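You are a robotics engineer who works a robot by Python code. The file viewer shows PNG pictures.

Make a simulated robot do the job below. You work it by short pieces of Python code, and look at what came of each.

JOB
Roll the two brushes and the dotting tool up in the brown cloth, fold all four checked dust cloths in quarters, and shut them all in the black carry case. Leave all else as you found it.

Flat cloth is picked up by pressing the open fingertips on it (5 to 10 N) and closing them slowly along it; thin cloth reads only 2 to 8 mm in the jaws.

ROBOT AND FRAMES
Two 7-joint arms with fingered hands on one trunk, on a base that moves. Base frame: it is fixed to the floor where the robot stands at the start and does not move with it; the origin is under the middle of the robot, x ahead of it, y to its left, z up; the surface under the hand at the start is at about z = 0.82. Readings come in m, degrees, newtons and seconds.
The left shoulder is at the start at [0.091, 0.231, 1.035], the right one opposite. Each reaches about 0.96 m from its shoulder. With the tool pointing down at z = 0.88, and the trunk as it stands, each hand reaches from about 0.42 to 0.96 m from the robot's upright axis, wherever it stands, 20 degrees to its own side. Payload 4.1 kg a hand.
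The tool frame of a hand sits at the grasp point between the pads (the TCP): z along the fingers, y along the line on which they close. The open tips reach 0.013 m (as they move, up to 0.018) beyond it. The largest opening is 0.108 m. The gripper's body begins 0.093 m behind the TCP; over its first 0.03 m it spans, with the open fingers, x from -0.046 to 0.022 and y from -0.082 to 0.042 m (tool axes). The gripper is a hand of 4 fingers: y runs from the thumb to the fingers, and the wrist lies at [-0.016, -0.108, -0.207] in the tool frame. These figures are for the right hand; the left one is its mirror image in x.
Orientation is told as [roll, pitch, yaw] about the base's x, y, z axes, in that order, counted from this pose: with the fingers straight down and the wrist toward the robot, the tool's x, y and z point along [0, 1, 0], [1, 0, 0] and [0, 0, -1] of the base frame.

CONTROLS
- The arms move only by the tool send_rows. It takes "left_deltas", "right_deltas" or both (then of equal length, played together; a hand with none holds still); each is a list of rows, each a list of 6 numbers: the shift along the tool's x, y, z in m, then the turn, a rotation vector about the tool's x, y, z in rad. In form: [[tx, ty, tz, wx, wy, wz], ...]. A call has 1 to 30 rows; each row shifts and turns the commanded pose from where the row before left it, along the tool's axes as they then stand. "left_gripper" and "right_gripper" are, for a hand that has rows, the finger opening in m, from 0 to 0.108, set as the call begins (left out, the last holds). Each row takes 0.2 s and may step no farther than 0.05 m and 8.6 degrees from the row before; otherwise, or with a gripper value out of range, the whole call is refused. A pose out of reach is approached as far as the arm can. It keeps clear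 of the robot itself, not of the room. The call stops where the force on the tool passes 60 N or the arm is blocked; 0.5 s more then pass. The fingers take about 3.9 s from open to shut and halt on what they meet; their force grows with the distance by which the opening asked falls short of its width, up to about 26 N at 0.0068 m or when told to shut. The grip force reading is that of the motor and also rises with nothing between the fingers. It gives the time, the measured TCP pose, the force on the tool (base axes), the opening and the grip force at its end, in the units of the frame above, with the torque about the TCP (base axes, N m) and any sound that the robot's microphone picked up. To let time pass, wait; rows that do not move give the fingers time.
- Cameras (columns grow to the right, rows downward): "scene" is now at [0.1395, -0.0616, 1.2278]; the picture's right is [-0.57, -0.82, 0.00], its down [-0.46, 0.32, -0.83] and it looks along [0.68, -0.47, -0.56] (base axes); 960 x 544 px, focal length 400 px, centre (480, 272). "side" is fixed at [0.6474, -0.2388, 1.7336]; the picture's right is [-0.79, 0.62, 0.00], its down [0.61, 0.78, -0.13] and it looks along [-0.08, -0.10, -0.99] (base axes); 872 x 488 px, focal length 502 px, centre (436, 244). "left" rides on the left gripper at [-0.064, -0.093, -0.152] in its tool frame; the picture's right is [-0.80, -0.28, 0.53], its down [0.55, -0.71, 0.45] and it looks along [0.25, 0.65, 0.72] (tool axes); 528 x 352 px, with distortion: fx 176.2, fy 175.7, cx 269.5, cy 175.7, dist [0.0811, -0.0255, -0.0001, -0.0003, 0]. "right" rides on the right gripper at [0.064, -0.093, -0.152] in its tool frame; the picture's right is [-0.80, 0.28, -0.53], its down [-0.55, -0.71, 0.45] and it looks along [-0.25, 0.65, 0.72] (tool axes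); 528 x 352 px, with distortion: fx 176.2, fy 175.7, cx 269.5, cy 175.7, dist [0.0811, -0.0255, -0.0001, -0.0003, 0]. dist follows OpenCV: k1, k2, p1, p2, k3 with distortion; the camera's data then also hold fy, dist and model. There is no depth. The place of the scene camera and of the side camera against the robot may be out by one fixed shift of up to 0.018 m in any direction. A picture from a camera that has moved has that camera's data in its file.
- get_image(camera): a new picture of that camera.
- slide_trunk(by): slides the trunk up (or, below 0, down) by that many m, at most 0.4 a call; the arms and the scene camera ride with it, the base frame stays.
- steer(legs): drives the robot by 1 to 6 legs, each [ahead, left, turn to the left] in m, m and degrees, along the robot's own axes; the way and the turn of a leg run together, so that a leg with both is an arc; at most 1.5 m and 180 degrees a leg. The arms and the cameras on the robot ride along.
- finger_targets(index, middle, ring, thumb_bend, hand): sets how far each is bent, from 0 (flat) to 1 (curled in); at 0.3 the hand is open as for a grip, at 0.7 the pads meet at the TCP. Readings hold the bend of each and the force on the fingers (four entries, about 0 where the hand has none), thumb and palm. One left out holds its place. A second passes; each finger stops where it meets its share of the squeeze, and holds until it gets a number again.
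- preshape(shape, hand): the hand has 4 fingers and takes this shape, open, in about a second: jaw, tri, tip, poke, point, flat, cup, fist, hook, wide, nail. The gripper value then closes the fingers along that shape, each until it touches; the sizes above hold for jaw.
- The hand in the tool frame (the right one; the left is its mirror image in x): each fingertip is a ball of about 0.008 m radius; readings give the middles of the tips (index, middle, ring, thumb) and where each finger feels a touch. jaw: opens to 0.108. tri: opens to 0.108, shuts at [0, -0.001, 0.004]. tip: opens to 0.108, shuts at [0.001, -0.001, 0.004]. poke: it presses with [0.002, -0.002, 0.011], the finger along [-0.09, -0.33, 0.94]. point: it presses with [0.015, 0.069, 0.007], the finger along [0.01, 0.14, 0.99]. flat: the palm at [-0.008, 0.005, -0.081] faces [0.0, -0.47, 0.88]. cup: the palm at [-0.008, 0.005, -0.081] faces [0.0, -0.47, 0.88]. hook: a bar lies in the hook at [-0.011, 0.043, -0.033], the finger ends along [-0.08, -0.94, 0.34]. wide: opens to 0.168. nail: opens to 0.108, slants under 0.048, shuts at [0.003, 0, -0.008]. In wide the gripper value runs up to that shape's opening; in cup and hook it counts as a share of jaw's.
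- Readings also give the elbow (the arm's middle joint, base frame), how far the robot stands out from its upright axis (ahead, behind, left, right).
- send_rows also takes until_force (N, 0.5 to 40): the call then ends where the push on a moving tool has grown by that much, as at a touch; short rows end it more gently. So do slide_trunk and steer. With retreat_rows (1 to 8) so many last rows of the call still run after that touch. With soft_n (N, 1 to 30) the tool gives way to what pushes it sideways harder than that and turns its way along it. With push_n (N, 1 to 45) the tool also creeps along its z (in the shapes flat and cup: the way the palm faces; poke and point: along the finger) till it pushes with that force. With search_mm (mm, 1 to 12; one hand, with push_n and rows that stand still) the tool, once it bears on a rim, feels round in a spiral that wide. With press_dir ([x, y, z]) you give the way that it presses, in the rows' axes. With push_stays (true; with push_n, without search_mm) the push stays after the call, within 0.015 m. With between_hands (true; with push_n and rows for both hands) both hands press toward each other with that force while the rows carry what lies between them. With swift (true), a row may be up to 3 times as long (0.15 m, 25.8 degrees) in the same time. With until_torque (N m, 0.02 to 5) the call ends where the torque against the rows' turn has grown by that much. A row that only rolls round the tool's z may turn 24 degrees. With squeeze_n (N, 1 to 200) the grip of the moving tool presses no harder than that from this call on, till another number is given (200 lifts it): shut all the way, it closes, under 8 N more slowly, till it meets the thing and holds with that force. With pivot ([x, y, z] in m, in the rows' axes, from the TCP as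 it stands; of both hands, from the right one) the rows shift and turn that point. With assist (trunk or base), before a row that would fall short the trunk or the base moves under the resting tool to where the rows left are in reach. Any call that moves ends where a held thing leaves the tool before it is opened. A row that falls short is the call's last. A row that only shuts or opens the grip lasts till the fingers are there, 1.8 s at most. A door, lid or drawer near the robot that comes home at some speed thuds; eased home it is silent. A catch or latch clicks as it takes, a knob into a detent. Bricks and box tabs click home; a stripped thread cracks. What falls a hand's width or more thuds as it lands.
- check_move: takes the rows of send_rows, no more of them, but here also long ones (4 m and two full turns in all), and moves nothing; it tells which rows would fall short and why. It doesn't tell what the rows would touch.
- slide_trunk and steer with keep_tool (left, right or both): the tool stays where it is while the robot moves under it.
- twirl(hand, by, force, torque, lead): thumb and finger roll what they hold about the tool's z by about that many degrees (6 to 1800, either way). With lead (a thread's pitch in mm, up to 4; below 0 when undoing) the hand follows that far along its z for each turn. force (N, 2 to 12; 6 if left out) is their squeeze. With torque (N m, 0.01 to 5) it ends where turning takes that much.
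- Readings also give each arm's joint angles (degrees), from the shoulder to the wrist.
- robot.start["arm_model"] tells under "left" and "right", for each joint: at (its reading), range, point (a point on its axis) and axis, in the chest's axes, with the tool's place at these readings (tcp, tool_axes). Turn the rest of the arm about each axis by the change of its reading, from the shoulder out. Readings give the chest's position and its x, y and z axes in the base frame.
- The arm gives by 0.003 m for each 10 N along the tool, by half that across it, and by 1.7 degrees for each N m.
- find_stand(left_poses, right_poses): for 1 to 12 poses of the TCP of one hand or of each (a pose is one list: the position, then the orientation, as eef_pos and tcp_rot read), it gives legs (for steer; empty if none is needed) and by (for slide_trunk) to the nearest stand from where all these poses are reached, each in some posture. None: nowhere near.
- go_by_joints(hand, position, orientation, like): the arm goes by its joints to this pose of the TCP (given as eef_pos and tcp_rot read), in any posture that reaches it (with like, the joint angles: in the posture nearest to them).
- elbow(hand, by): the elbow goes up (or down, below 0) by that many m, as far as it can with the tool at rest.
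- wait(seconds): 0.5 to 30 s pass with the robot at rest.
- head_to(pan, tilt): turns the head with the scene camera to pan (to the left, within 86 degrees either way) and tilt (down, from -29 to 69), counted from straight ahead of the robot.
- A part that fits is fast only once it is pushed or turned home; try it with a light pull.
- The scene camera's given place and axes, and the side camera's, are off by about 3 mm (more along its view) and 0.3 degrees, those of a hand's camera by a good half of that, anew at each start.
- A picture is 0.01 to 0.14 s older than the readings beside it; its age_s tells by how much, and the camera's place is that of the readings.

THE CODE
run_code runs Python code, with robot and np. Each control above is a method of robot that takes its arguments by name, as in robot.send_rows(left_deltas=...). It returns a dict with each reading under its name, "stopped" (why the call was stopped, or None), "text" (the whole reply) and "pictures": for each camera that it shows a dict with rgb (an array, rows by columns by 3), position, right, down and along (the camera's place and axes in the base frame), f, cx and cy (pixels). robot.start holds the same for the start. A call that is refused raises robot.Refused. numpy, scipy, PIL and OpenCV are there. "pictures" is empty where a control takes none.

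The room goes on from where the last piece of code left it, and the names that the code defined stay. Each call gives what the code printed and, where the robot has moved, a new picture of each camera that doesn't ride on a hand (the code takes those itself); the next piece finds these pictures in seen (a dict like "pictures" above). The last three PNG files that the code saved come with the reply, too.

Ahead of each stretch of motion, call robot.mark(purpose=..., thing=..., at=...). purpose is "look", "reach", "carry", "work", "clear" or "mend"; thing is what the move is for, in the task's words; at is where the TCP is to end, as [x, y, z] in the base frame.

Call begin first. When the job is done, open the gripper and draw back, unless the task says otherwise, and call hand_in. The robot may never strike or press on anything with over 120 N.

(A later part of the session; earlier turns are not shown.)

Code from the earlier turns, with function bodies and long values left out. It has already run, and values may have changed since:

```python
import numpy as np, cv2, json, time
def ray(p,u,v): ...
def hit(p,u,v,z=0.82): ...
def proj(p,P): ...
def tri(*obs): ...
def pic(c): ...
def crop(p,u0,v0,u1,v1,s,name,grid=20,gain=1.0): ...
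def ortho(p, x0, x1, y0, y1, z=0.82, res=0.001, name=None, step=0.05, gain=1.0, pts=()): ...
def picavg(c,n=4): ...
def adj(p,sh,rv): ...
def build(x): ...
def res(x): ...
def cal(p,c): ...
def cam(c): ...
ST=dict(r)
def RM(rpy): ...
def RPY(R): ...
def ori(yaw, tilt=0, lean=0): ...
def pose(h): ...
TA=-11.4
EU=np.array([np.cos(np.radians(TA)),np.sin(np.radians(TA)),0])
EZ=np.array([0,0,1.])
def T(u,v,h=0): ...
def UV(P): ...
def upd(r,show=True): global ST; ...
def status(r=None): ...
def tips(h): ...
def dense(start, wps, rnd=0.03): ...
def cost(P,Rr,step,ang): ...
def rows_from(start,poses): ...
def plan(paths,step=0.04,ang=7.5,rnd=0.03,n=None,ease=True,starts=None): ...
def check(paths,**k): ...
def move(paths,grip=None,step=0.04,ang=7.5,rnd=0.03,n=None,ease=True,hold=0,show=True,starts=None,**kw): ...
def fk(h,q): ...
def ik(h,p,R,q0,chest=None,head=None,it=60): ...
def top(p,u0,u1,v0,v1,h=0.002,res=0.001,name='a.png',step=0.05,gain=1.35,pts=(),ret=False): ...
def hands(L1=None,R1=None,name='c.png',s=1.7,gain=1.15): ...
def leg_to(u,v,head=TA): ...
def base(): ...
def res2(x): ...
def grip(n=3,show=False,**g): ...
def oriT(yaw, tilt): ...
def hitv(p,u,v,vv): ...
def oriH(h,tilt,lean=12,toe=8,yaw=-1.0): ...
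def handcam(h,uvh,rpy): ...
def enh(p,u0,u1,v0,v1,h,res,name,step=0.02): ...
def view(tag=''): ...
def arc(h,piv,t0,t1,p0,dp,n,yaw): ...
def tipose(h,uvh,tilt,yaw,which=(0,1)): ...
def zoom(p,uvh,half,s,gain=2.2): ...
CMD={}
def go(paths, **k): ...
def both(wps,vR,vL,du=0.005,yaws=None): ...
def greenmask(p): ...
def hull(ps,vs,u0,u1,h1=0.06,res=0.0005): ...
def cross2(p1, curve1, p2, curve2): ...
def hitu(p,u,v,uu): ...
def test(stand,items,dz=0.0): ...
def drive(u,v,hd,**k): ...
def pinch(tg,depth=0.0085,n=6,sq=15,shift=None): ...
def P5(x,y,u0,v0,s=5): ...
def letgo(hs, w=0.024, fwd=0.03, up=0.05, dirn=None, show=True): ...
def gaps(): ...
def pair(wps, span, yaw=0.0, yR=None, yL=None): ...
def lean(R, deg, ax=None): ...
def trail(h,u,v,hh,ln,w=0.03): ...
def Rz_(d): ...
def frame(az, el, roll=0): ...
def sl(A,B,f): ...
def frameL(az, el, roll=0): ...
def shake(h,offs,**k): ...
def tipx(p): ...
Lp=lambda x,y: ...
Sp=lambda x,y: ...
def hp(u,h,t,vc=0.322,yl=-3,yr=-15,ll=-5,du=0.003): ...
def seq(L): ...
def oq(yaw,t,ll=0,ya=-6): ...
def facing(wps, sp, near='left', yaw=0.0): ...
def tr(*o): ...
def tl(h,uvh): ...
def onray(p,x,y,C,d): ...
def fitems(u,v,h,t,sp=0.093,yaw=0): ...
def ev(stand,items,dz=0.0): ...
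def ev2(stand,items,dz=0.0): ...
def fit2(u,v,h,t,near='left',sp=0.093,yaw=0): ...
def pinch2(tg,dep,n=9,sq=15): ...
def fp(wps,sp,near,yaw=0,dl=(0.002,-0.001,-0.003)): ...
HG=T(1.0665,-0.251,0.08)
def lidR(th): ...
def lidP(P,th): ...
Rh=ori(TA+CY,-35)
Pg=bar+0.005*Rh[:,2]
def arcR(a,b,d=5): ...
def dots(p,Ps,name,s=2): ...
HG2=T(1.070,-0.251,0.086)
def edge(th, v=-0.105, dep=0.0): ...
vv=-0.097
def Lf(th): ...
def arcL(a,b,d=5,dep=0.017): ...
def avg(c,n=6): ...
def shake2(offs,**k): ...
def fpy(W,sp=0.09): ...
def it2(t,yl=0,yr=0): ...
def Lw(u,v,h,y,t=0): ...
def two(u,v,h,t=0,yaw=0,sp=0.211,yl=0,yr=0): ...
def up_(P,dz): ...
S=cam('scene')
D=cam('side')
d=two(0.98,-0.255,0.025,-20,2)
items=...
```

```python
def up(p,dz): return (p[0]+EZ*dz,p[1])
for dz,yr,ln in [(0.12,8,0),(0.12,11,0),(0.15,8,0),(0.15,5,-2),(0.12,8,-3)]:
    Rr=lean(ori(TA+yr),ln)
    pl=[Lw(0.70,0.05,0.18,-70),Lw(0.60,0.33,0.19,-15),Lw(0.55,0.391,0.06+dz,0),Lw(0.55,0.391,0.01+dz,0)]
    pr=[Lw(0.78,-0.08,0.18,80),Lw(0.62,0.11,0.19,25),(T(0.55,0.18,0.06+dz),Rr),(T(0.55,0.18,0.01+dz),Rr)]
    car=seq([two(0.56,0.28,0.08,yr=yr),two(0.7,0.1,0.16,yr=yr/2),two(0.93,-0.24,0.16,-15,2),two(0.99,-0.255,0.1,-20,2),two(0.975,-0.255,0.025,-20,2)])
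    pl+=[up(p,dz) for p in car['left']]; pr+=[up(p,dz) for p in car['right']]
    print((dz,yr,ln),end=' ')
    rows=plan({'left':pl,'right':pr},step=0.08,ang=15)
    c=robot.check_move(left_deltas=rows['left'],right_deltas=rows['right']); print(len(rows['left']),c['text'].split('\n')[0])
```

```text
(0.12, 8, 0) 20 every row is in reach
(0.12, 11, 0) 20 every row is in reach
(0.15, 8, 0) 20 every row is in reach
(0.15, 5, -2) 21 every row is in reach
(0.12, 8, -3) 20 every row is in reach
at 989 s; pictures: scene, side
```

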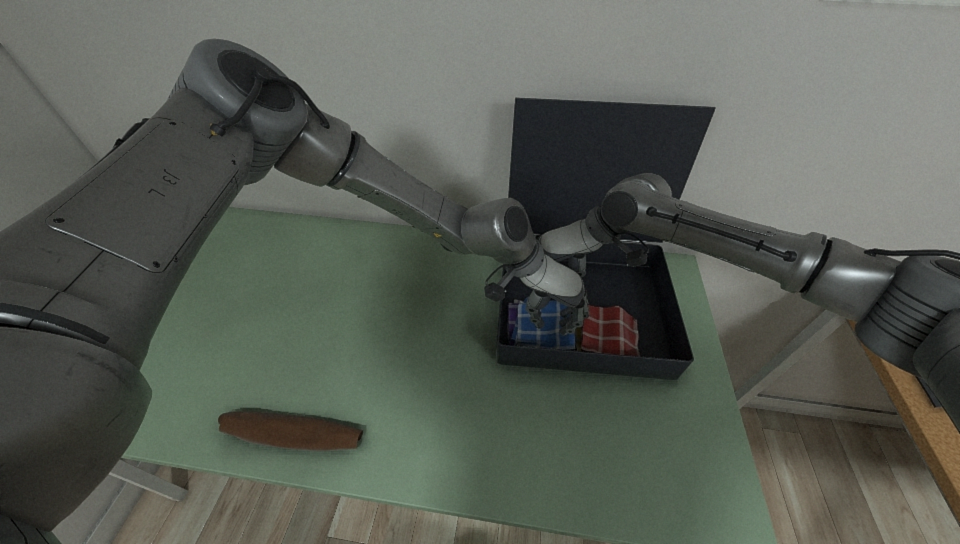

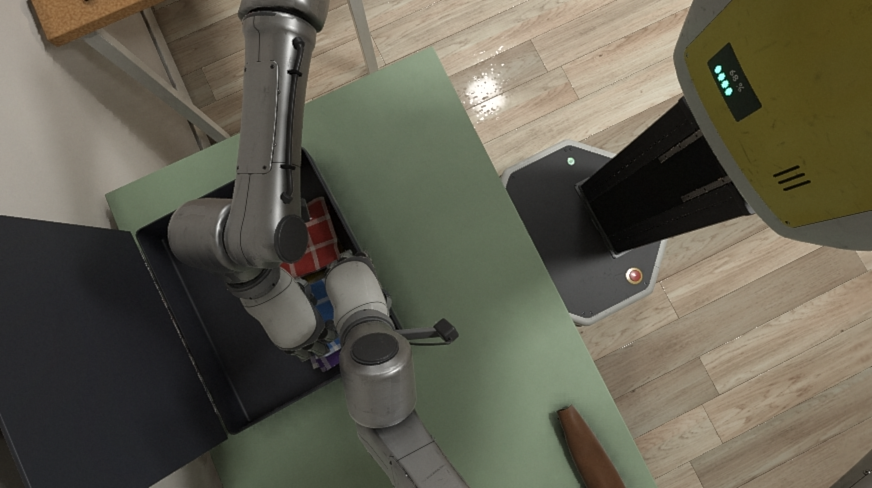

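```python
dz=0.14; Rr=lean(ori(TA+7),-1); Rl=ori(TA)
pl=[Lw(0.70,0.05,0.18,-70),Lw(0.60,0.33,0.20,-15),(T(0.55,0.391,0.065+dz),Rl)]
pr=[Lw(0.78,-0.08,0.18,80),Lw(0.62,0.11,0.20,25),(T(0.55,0.18,0.065+dz),Rr)]
c=check({'left':pl+[(T(0.55,0.391,0.01+dz),Rl)],'right':pr+[(T(0.55,0.18,0.01+dz),Rr)]})
if 'every row' in c['text']:
    robot.mark(purpose='reach',thing='brown cloth roll',at=T(0.55,0.18,0.065).tolist())
    r=go({'left':pl,'right':pr},grip={'left':0.066,'right':0.066},step=0.045,rnd=0.08)
    if not r['stopped']:
        upd(robot.slide_trunk(by=-dz)); CMD.clear()
        L1,R1=hands(name='h.png')
```

```text
18 rows: every row is in reach
left fingertips at the last pose, as now bent (base frame): [[0.637, 0.262, 0.963], [0.641, 0.28, 0.963], [0.645, 0.297, 0.967], [0.597, 0.279, 0.964]]
right fingertips at the last pose, as now bent (base frame): [[0.594, 0.073, 0.965], [0.593, 0.056, 0.965], [0.592, 0.038, 0.968], [0.551, 0.068, 0.965]]
t 994.0 stopped: None
  l uvh [0.5503 0.3918 0.2066] rpy [0.2, 0.0, -11.4] F [-0.4, 0.3, -1.3] w 0.0663 g 0.1 ff [0.0, 0.0, 0.0, 0.1, 0.0, 0.0]
  r uvh [0.5503 0.1814 0.205 ] rpy [1.1, -0.1, -4.6] F [-0.1, 1.1, -1.9] w 0.0635 g 0.0 ff [0.0, 0.0, 0.0, 0.1, 0.0, 0.0]
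  > left joints allow a turn about the tool's z of: [0.0, -100.0]
  > right joints allow a turn about the tool's z of: [0.0, -100.0]
t 996.3 stopped: None
  l uvh [0.5493 0.3915 0.0668] rpy [0.2, 0.0, -11.4] F [0.6, 1.3, -1.7] w 0.0663 g 0.1 ff [0.1, 0.0, 0.0, 0.1, 0.0, 0.1]
  r uvh [0.5498 0.1814 0.0666] rpy [1.1, -0.1, -4.6] F [-1.0, 1.6, -2.1] w 0.0635 g 0.0 ff [0.0, 0.0, 0.0, 0.1, 0.0, 0.0]
at 996 s; pictures: scene, side, h.png
```

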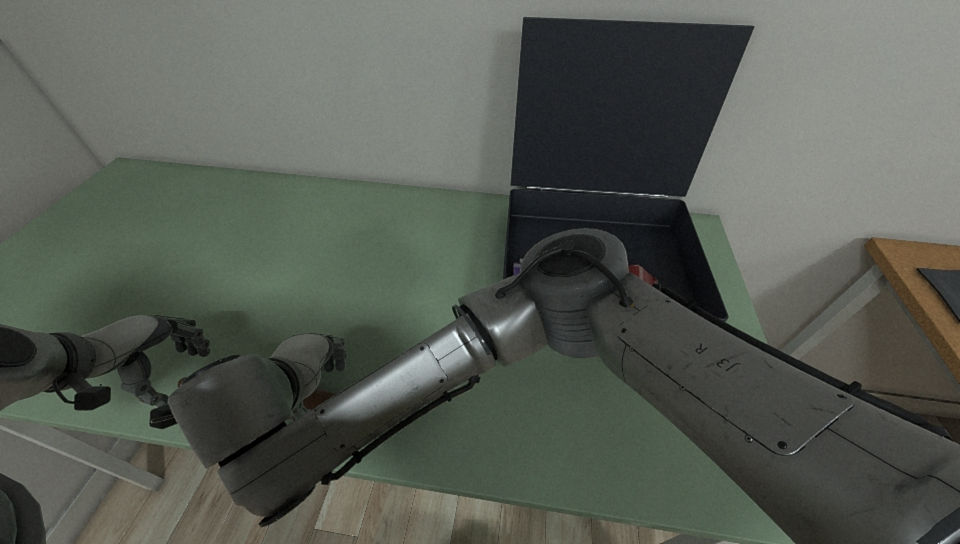

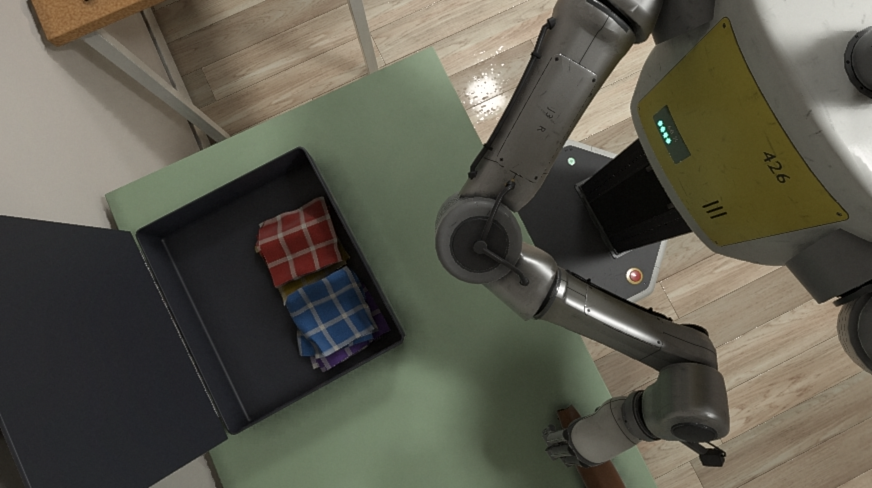

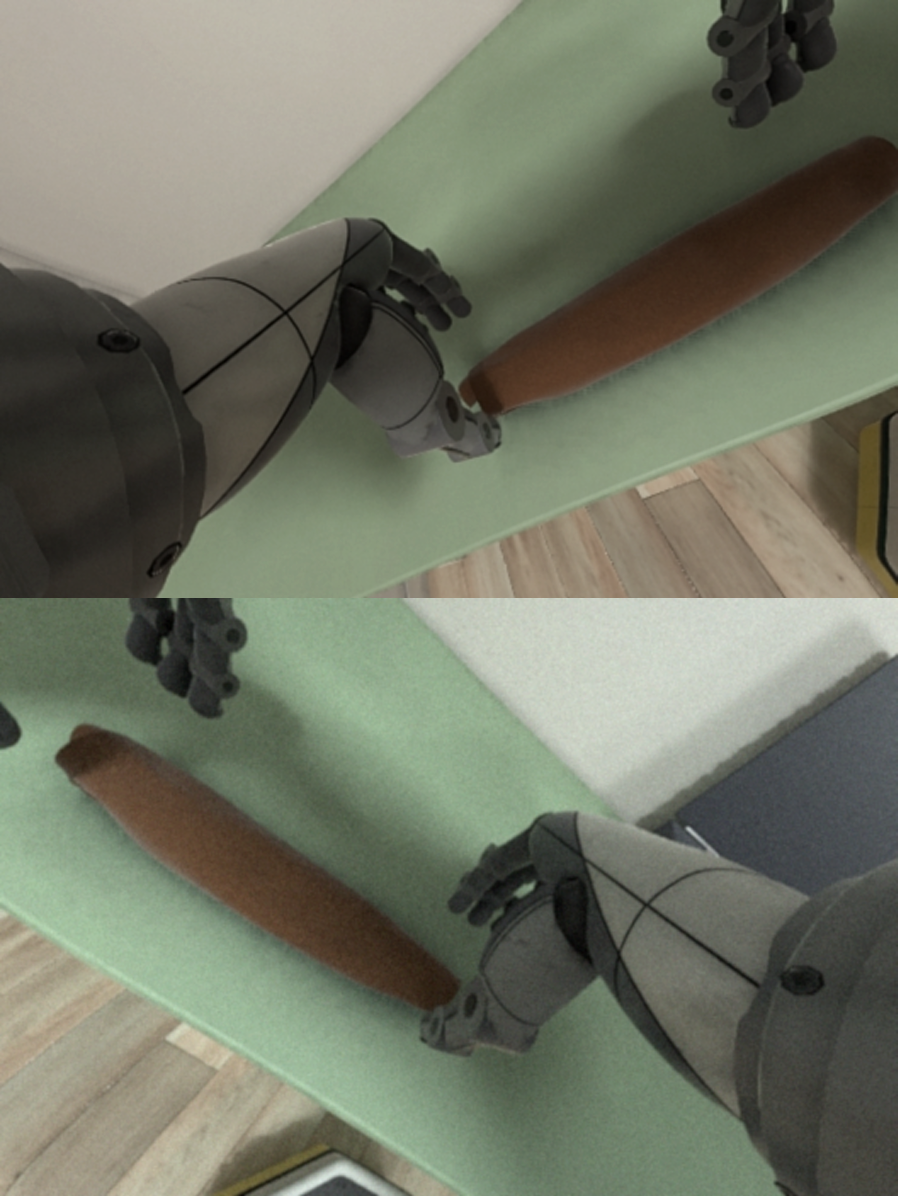

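```python
top(L1,0.48,0.62,0.12,0.46,h=0.015,res=0.0004,name='a.png',step=0.02)
top(R1,0.48,0.62,0.12,0.46,h=0.015,res=0.0004,name='b.png',step=0.02)
D=avg('side',4)
top(D,0.72,1.12,-0.50,-0.02,h=0.01,res=0.0006,name='c.png',step=0.02,gain=2.0)
c=check({'left':[(T(0.549,0.391,0.01),Rl)],'right':[(T(0.55,0.18,0.01),Rr)]})
```

```text
2 rows: every row is in reach
left fingertips at the last pose, as now bent (base frame): [[0.654, 0.257, 0.826], [0.658, 0.276, 0.826], [0.662, 0.293, 0.83], [0.577, 0.286, 0.827]]
right fingertips at the last pose, as now bent (base frame): [[0.616, 0.072, 0.826], [0.615, 0.055, 0.825], [0.614, 0.037, 0.828], [0.534, 0.066, 0.826]]
at 996 s; pictures: scene, side, a.png, b.png, c.png
```

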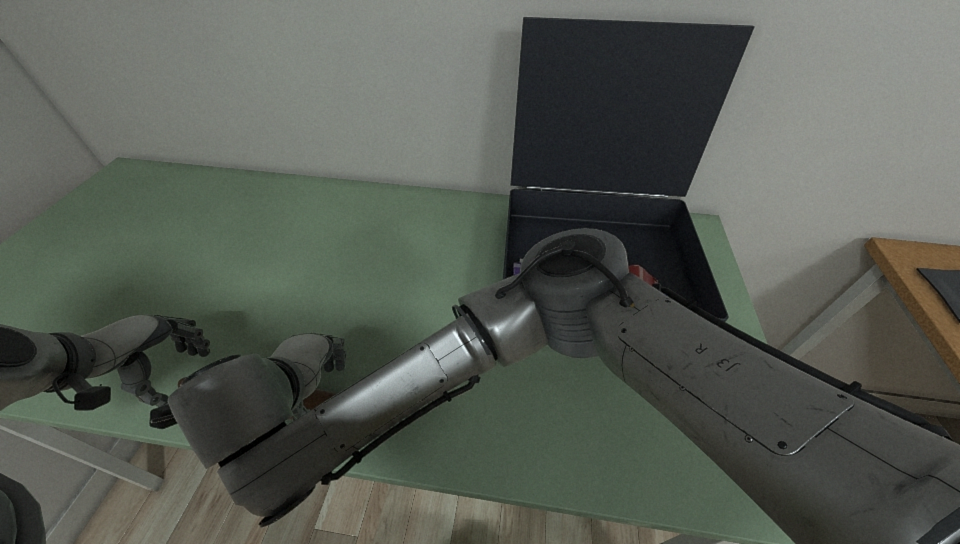

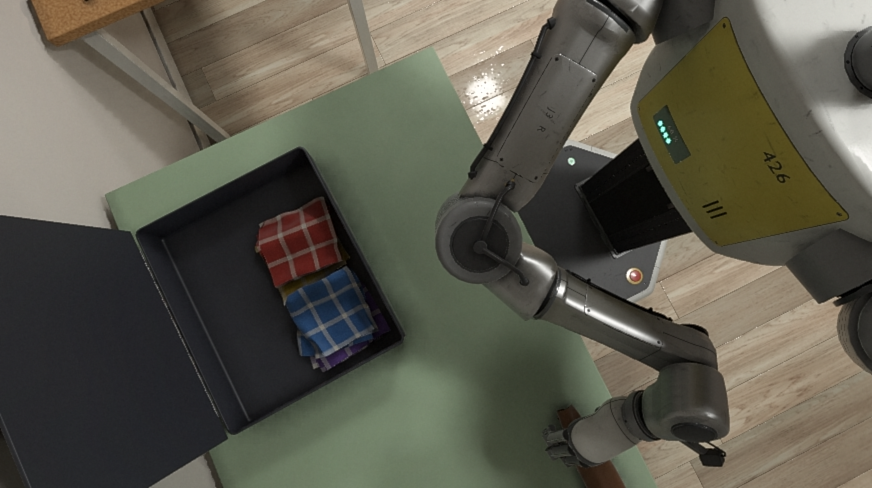

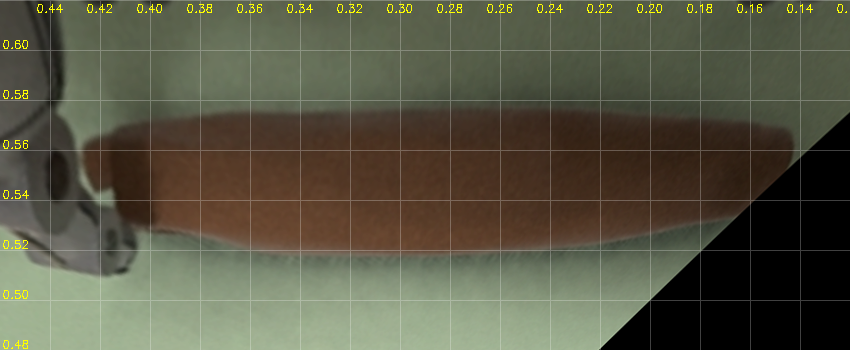

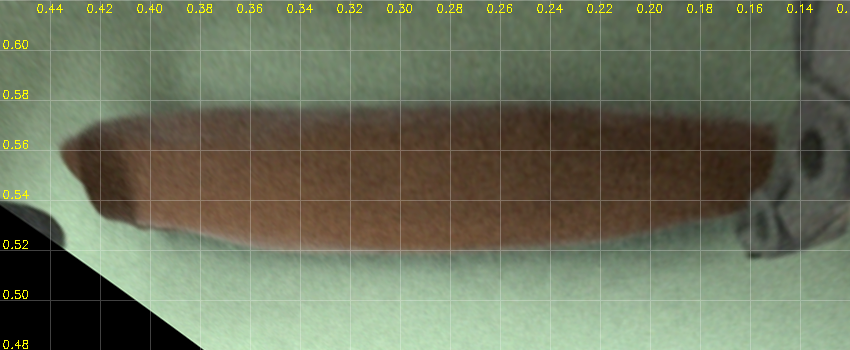

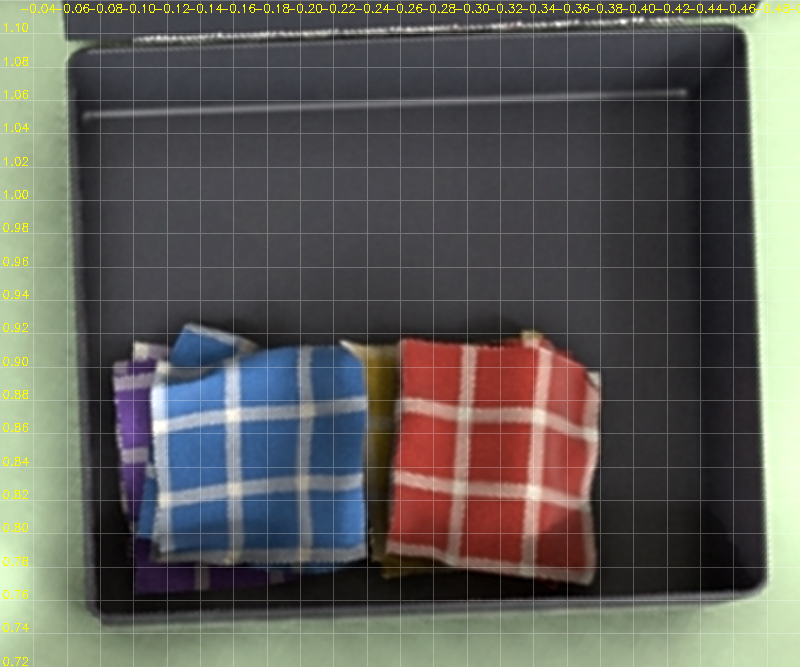

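```python
robot.mark(purpose='reach',thing='brown cloth roll',at=T(0.552,0.179,0.010).tolist())
g=pinch2({'left':(0.551,0.390,Rl),'right':(0.552,0.179,Rr)},{'left':0.010,'right':0.010},n=15)
L1,R1=hands(name='h.png')
```

```text
t 999.1 stopped: None
  l uvh [0.5529 0.3893 0.0122] rpy [-0.2, -0.3, -11.5] F [-0.1, 0.6, 6.1] w 0.0663 g 0.0 ff [0.0, 2.2, 0.1, 0.0, 3.6, 0.1]
  r uvh [0.5529 0.1777 0.012 ] rpy [1.2, -0.2, -4.7] F [-0.2, 1.8, 6.5] w 0.0639 g 0.0 ff [0.0, 2.6, 0.0, 0.1, 5.1, 0.1]
  > left joints allow a turn about the tool's z of: [0.0, -100.0]
  > right joints allow a turn about the tool's z of: [0.0, -110.0]
t 1006.2 stopped: None
  l uvh [0.5519 0.3892 0.0136] rpy [-0.3, 0.0, -11.4] F [-2.2, 1.1, 7.7] w 0.0 g 14.8 ff [0.0, 0.0, 0.1, 0.0, 5.0, 0.0]
  r uvh [0.5517 0.1783 0.0132] rpy [1.0, 0.0, -4.4] F [-2.0, 1.5, 7.1] w 0.0 g 14.8 ff [0.0, 0.0, 0.0, 0.0, 6.3, 0.0]
  > left joints allow a turn about the tool's z of: [0.0, -100.0]
  > right joints allow a turn about the tool's z of: [0.0, -110.0]
{'left': 0.0151, 'right': 0.0136}
at 1006 s; pictures: scene, side, h.png
```

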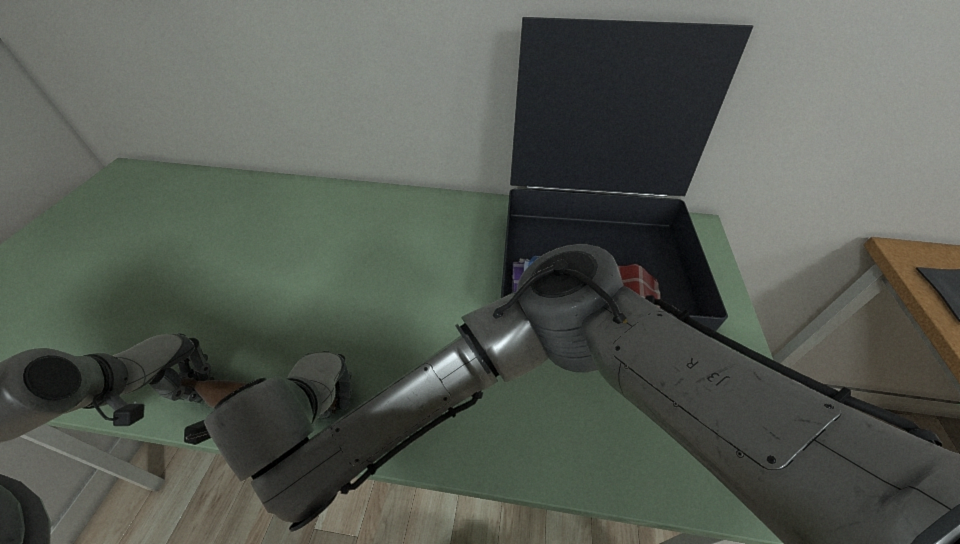

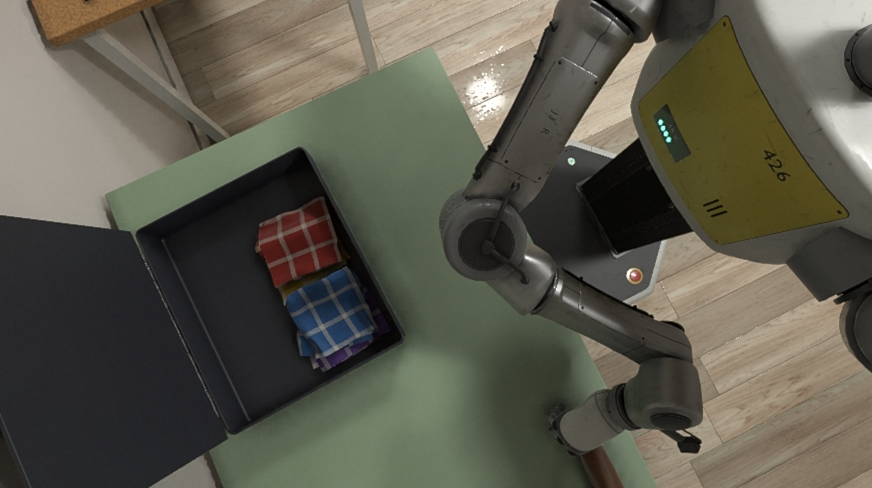

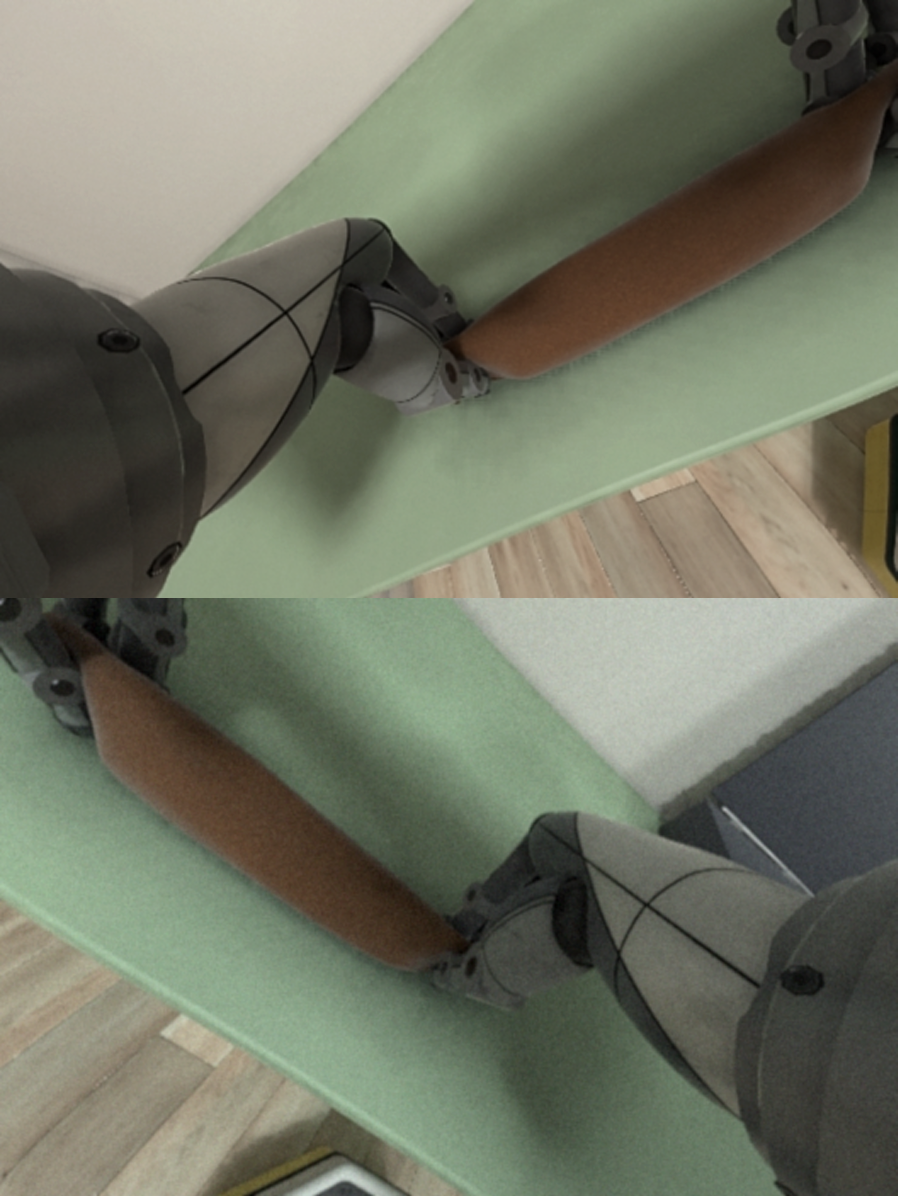

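```python
robot.mark(purpose='carry',thing='brown cloth roll',at=T(0.99,-0.255,0.02).tolist())
P=seq([two(0.552,0.2845,0.04,yr=7),two(0.59,0.24,0.075,yr=5)])
r=go(P,step=0.016,rnd=0.03)
print(gaps())
L1,R1=hands(name='h.png')
```

```text
t 1008.1 stopped: None
  l uvh [0.5911 0.3453 0.0748] rpy [-0.3, -0.1, -11.4] F [-1.2, 0.8, -2.3] w 0.0 g 15.2 ff [0.1, 0.0, 0.1, 0.0, 0.1, 0.1]
  r uvh [0.5908 0.1341 0.0741] rpy [-0.5, 0.1, -6.3] F [-1.4, 3.8, -1.8] w 0.0 g 14.8 ff [0.1, 0.0, 0.1, 0.0, 0.0, 0.1]
  > left joints allow a turn about the tool's z of: [10.0, -100.0]
  > right joints allow a turn about the tool's z of: [30.0, -110.0]
gaps {'left': (0.0146, 15.2), 'right': (0.0139, 14.8)}
{'left': (0.0146, 15.2), 'right': (0.0139, 14.8)}
at 1008 s; pictures: scene, side, h.png
```

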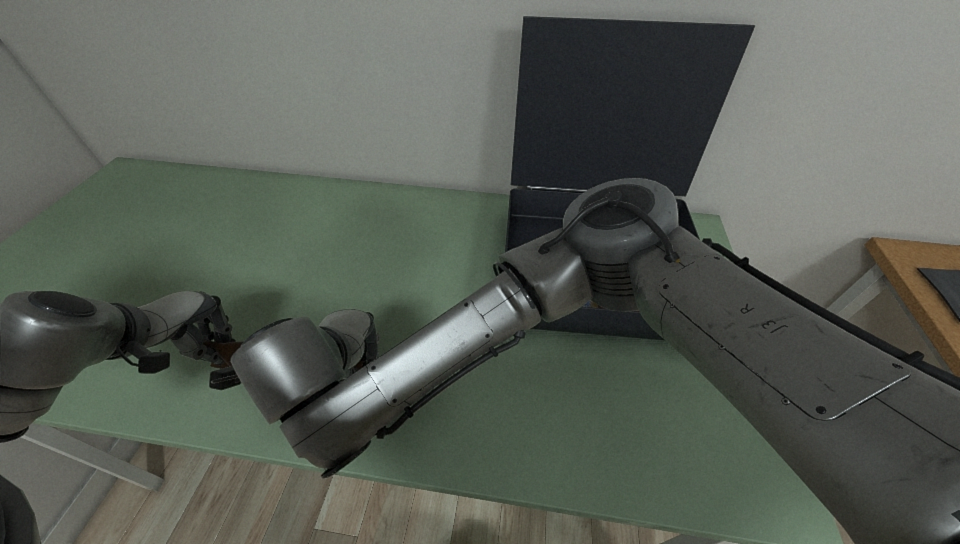

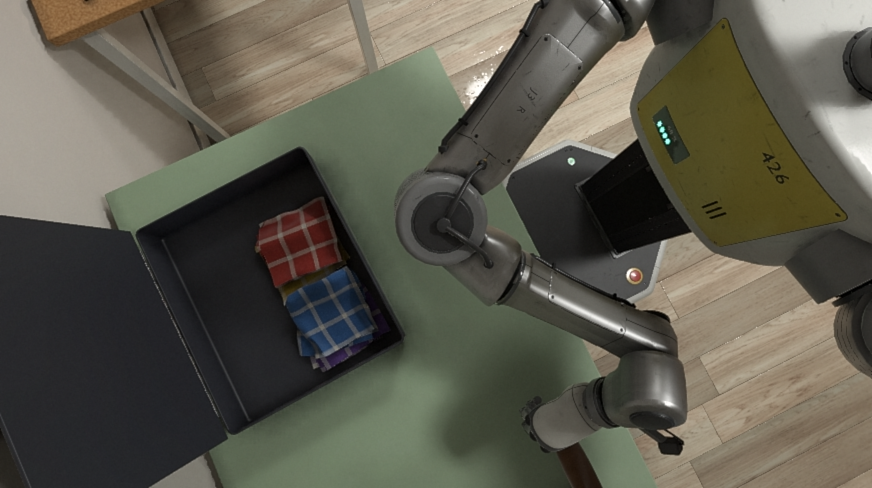

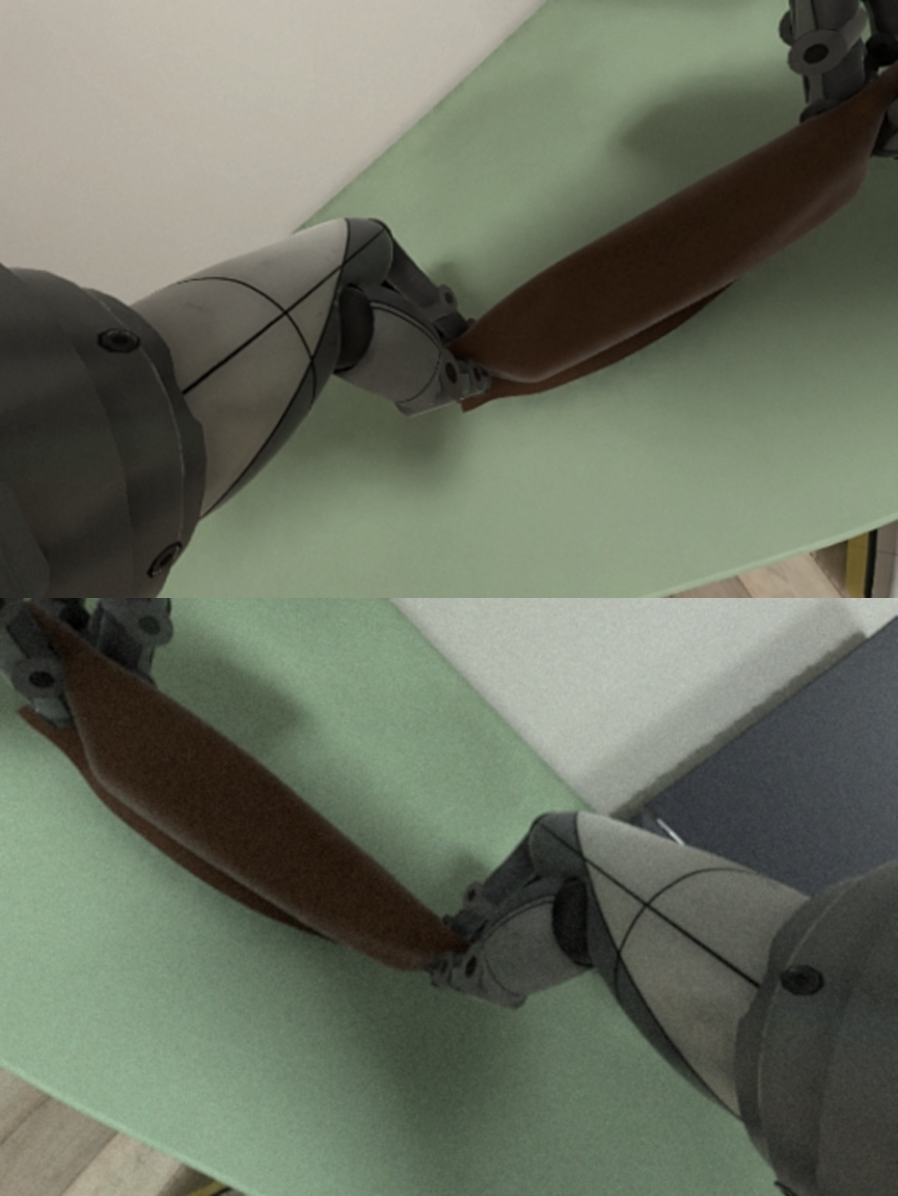

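```python
try:
    print(tr((L1,463/1.7,410/1.7),(R1,22/1.7,114/1.7)))
except Exception as e: print(e)
P=seq([two(0.72,0.10,0.16,-4,0,yr=2),two(0.90,-0.17,0.175,-14,2),two(1.0,-0.255,0.15,-20,2),two(1.012,-0.255,0.075,-20,2),two(0.985,-0.255,0.02,-20,2)])
c=check(P,step=0.035,rnd=0.06)
for k in P:
    p,R=P[k][-2]
    for nm,q in [('knuckle',[0,0.05,-0.04]),('body+',[0,0.042,-0.1]),('body-',[0,-0.082,-0.1]),('thumb',[0,-0.05,-0.05]),('wrist',[0,-0.108,-0.207])]:
        print(k,nm,UV(p+R@np.array(q)).round(3))
```

```text
[0.575 0.368 0.05 ] [0.0007 0.0007]
[0.5753 0.3685 0.0495]
24 rows: every row is in reach
left fingertips at the last pose, as now bent (base frame): [[0.933, -0.35, 0.835], [0.937, -0.332, 0.835], [0.937, -0.314, 0.839], [0.921, -0.339, 0.83]]
right fingertips at the last pose, as now bent (base frame): [[0.902, -0.54, 0.836], [0.901, -0.56, 0.835], [0.893, -0.576, 0.839], [0.889, -0.547, 0.831]]
left knuckle [ 1.042 -0.148  0.13 ]
left body+ [ 1.014 -0.149  0.183]
left body- [ 0.897 -0.153  0.141]
left thumb [ 0.944 -0.152  0.105]
left wrist [ 0.836 -0.156  0.233]
right knuckle [ 1.049 -0.359  0.13 ]
right body+ [ 1.021 -0.36   0.183]
right body- [ 0.904 -0.364  0.141]
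right thumb [ 0.952 -0.363  0.105]
right wrist [ 0.844 -0.366  0.233]
at 1008 s; pictures: scene, side
```

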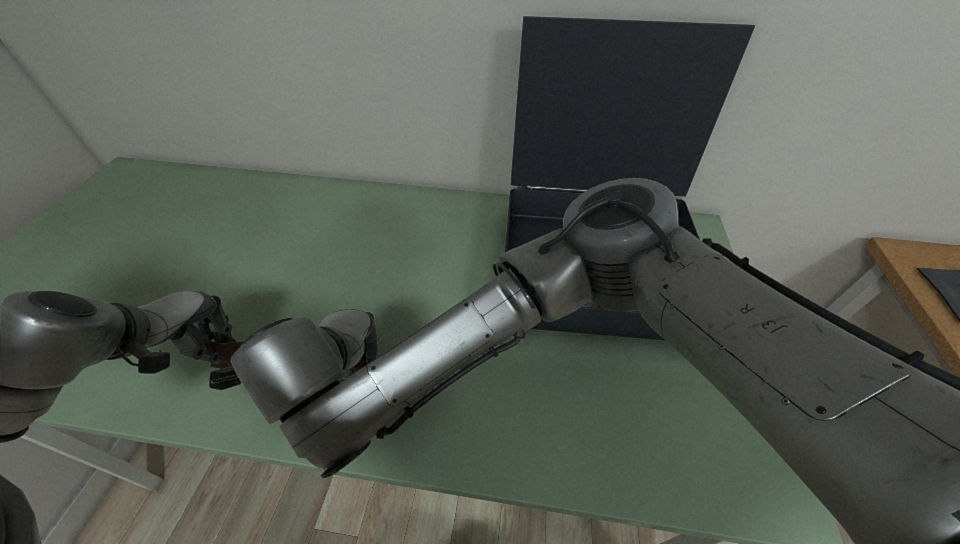

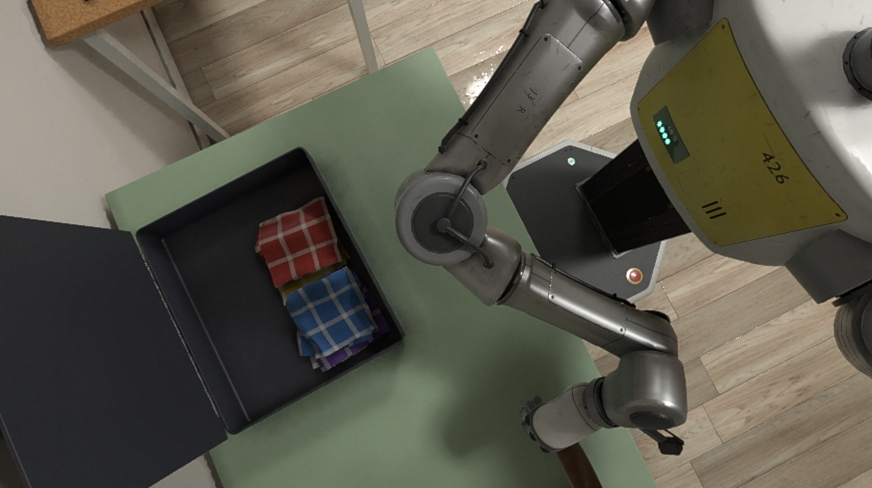

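```python
P=seq([two(0.70,0.11,0.155,-4,0,yr=2),two(0.89,-0.18,0.17,-12,2),two(0.985,-0.255,0.15,-16,2),two(0.997,-0.255,0.105,-16,2)])
c=check(P,step=0.033,rnd=0.07)
if 'every row' in c['text']:
    r=go(P,step=0.033,rnd=0.07)
    gaps()
    L1,R1=hands(name='h.png',gain=1.6)
```

```text
23 rows: every row is in reach
left fingertips at the last pose, as now bent (base frame): [[0.945, -0.352, 0.92], [0.948, -0.335, 0.919], [0.949, -0.317, 0.924], [0.932, -0.341, 0.916]]
right fingertips at the last pose, as now bent (base frame): [[0.913, -0.543, 0.921], [0.912, -0.563, 0.92], [0.904, -0.579, 0.924], [0.899, -0.549, 0.917]]
t 1014.1 stopped: None
  l uvh [ 0.9943 -0.1501  0.1057] rpy [0.2, -16.1, -9.4] F [0.0, 0.4, 0.9] w 0.0 g 15.3 ff [0.0, 0.0, 0.0, 0.0, 0.1, 0.1]
  r uvh [ 1.0012 -0.3605  0.1065] rpy [-0.1, -16.0, -9.4] F [-1.5, -0.3, -2.4] w 0.0 g 15.2 ff [0.0, 0.1, 0.0, 0.0, 0.0, 0.1]
  > left joints allow a turn about the tool's z of: [100.0, -60.0]
  > right joints allow a turn about the tool's z of: [50.0, -100.0]
gaps {'left': (0.0146, 15.3), 'right': (0.0139, 15.2)}
at 1014 s; pictures: scene, side, h.png
```

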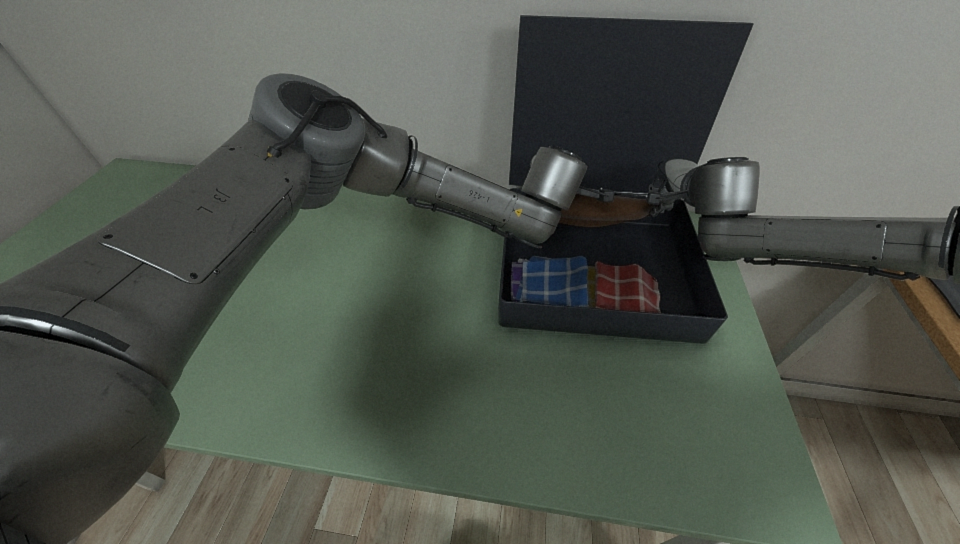

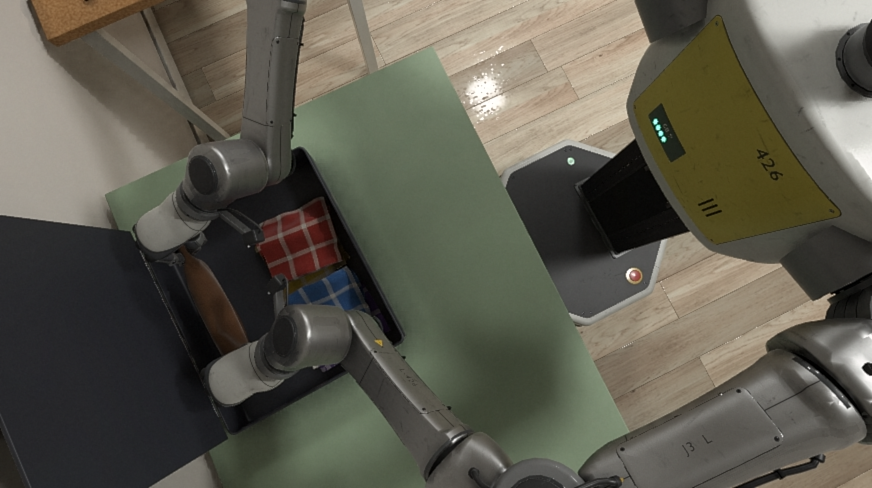

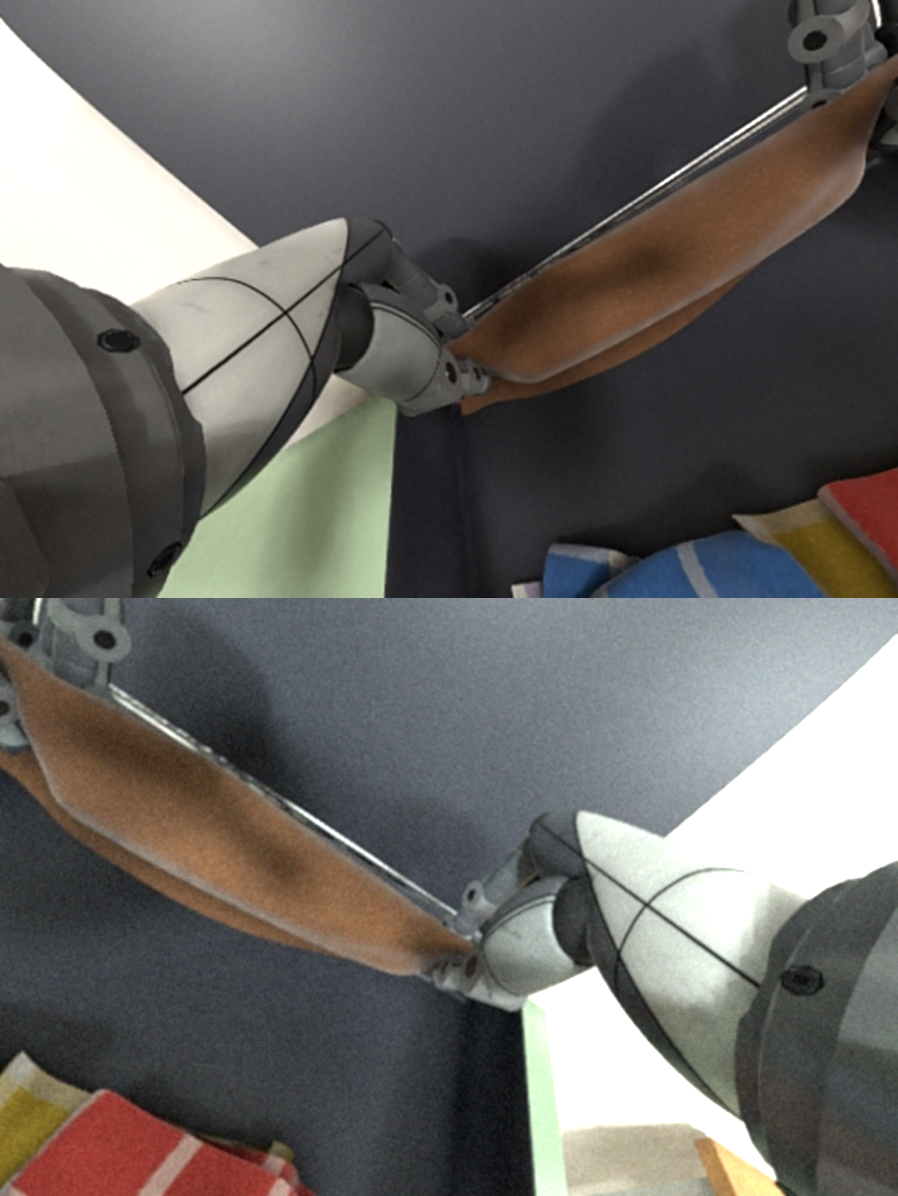

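```python
S=cam('scene'); D=cam('side')
crop(S,380,130,800,350,2.4,'a.png',gain=1.6)
def ray(p,x,y):
    d=p['along']+p['right']*(x-p['cx'])/p['f']+p['down']*(y-p['cy'])/p['f']; return p['position'],d/np.linalg.norm(d)
def atu(p,x,y,u):
    o,d=ray(p,x,y); t=(u-o@EU)/(d@EU); return UV(o+t*d).round(3)
for x,y in [(533,244),(500,232),(720,260),(780,259)]:
    print((x,y),[atu(S,x,y,u).tolist() for u in (0.76,0.79,0.82)])
print(UV(ST['left_elbow']),UV(ST['right_elbow']),ST['left_joint angles'],ST['right_joint angles'])
for h in ('left','right'):
    p,R=pose(h); print(h,UV(p+R@np.array([0.016 if h=='left' else -0.016,-0.108,-0.207])))
```

```text
(533, 244) [[0.76, -0.119, 0.205], [0.79, -0.12, 0.175], [0.82, -0.121, 0.146]]
(500, 232) [[0.76, -0.069, 0.222], [0.79, -0.067, 0.194], [0.82, -0.065, 0.166]]
(720, 260) [[0.76, -0.382, 0.209], [0.79, -0.402, 0.179], [0.82, -0.422, 0.15]]
(780, 259) [[0.76, -0.455, 0.221], [0.79, -0.48, 0.193], [0.82, -0.505, 0.165]]
[0.664  0.1319 0.4045] [ 0.5883 -0.5802  0.4015] [85.2, 22.3, -105.3, 76.8, 30.7, -58.0, 109.0] [72.4, 54.5, -97.3, 87.9, 18.5, -38.7, 96.5]
left [ 0.8327 -0.1405  0.2747]
right [ 0.841  -0.3818  0.2757]
at 1014 s; pictures: a.png
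```

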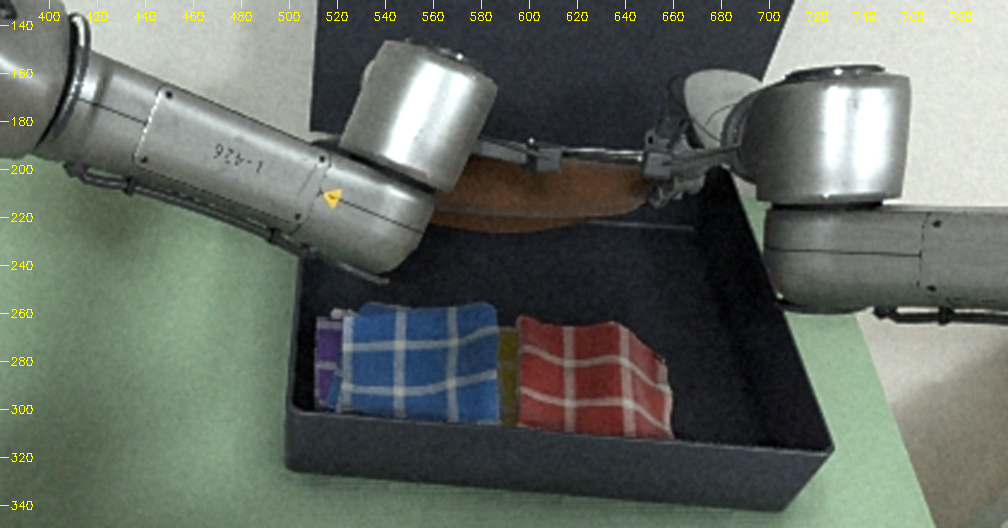

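```python
P=seq([two(1.0,-0.255,0.05,-13,2),two(0.992,-0.255,0.034,-12,2),two(0.98,-0.255,0.023,-12,2)])
c=check(P,step=0.011,rnd=0.01)
if 'every row' in c['text']:
    r=go(P,step=0.011,rnd=0.01)
    L1,R1=hands(name='h.png',gain=1.6)
```

```text
10 rows: every row is in reach
left fingertips at the last pose, as now bent (base frame): [[0.928, -0.349, 0.84], [0.932, -0.332, 0.839], [0.933, -0.314, 0.844], [0.915, -0.338, 0.837]]
right fingertips at the last pose, as now bent (base frame): [[0.898, -0.539, 0.84], [0.896, -0.559, 0.839], [0.889, -0.575, 0.843], [0.884, -0.546, 0.837]]
t 1016.6 stopped: None
  l uvh [ 0.9773 -0.15    0.0239] rpy [0.0, -12.1, -9.4] F [2.1, 1.4, 0.0] w 0.0 g 15.3 ff [0.1, 0.1, 0.1, 0.0, 0.0, 0.0]
  r uvh [ 0.9846 -0.3608  0.0236] rpy [0.0, -12.2, -9.4] F [2.3, 2.3, -0.3] w 0.0 g 14.9 ff [0.1, 0.0, 0.0, 0.0, 0.1, 0.1]
  > left joints allow a turn about the tool's z of: [90.0, -50.0]
  > right joints allow a turn about the tool's z of: [50.0, -90.0]
at 1017 s; pictures: scene, side, h.png
```

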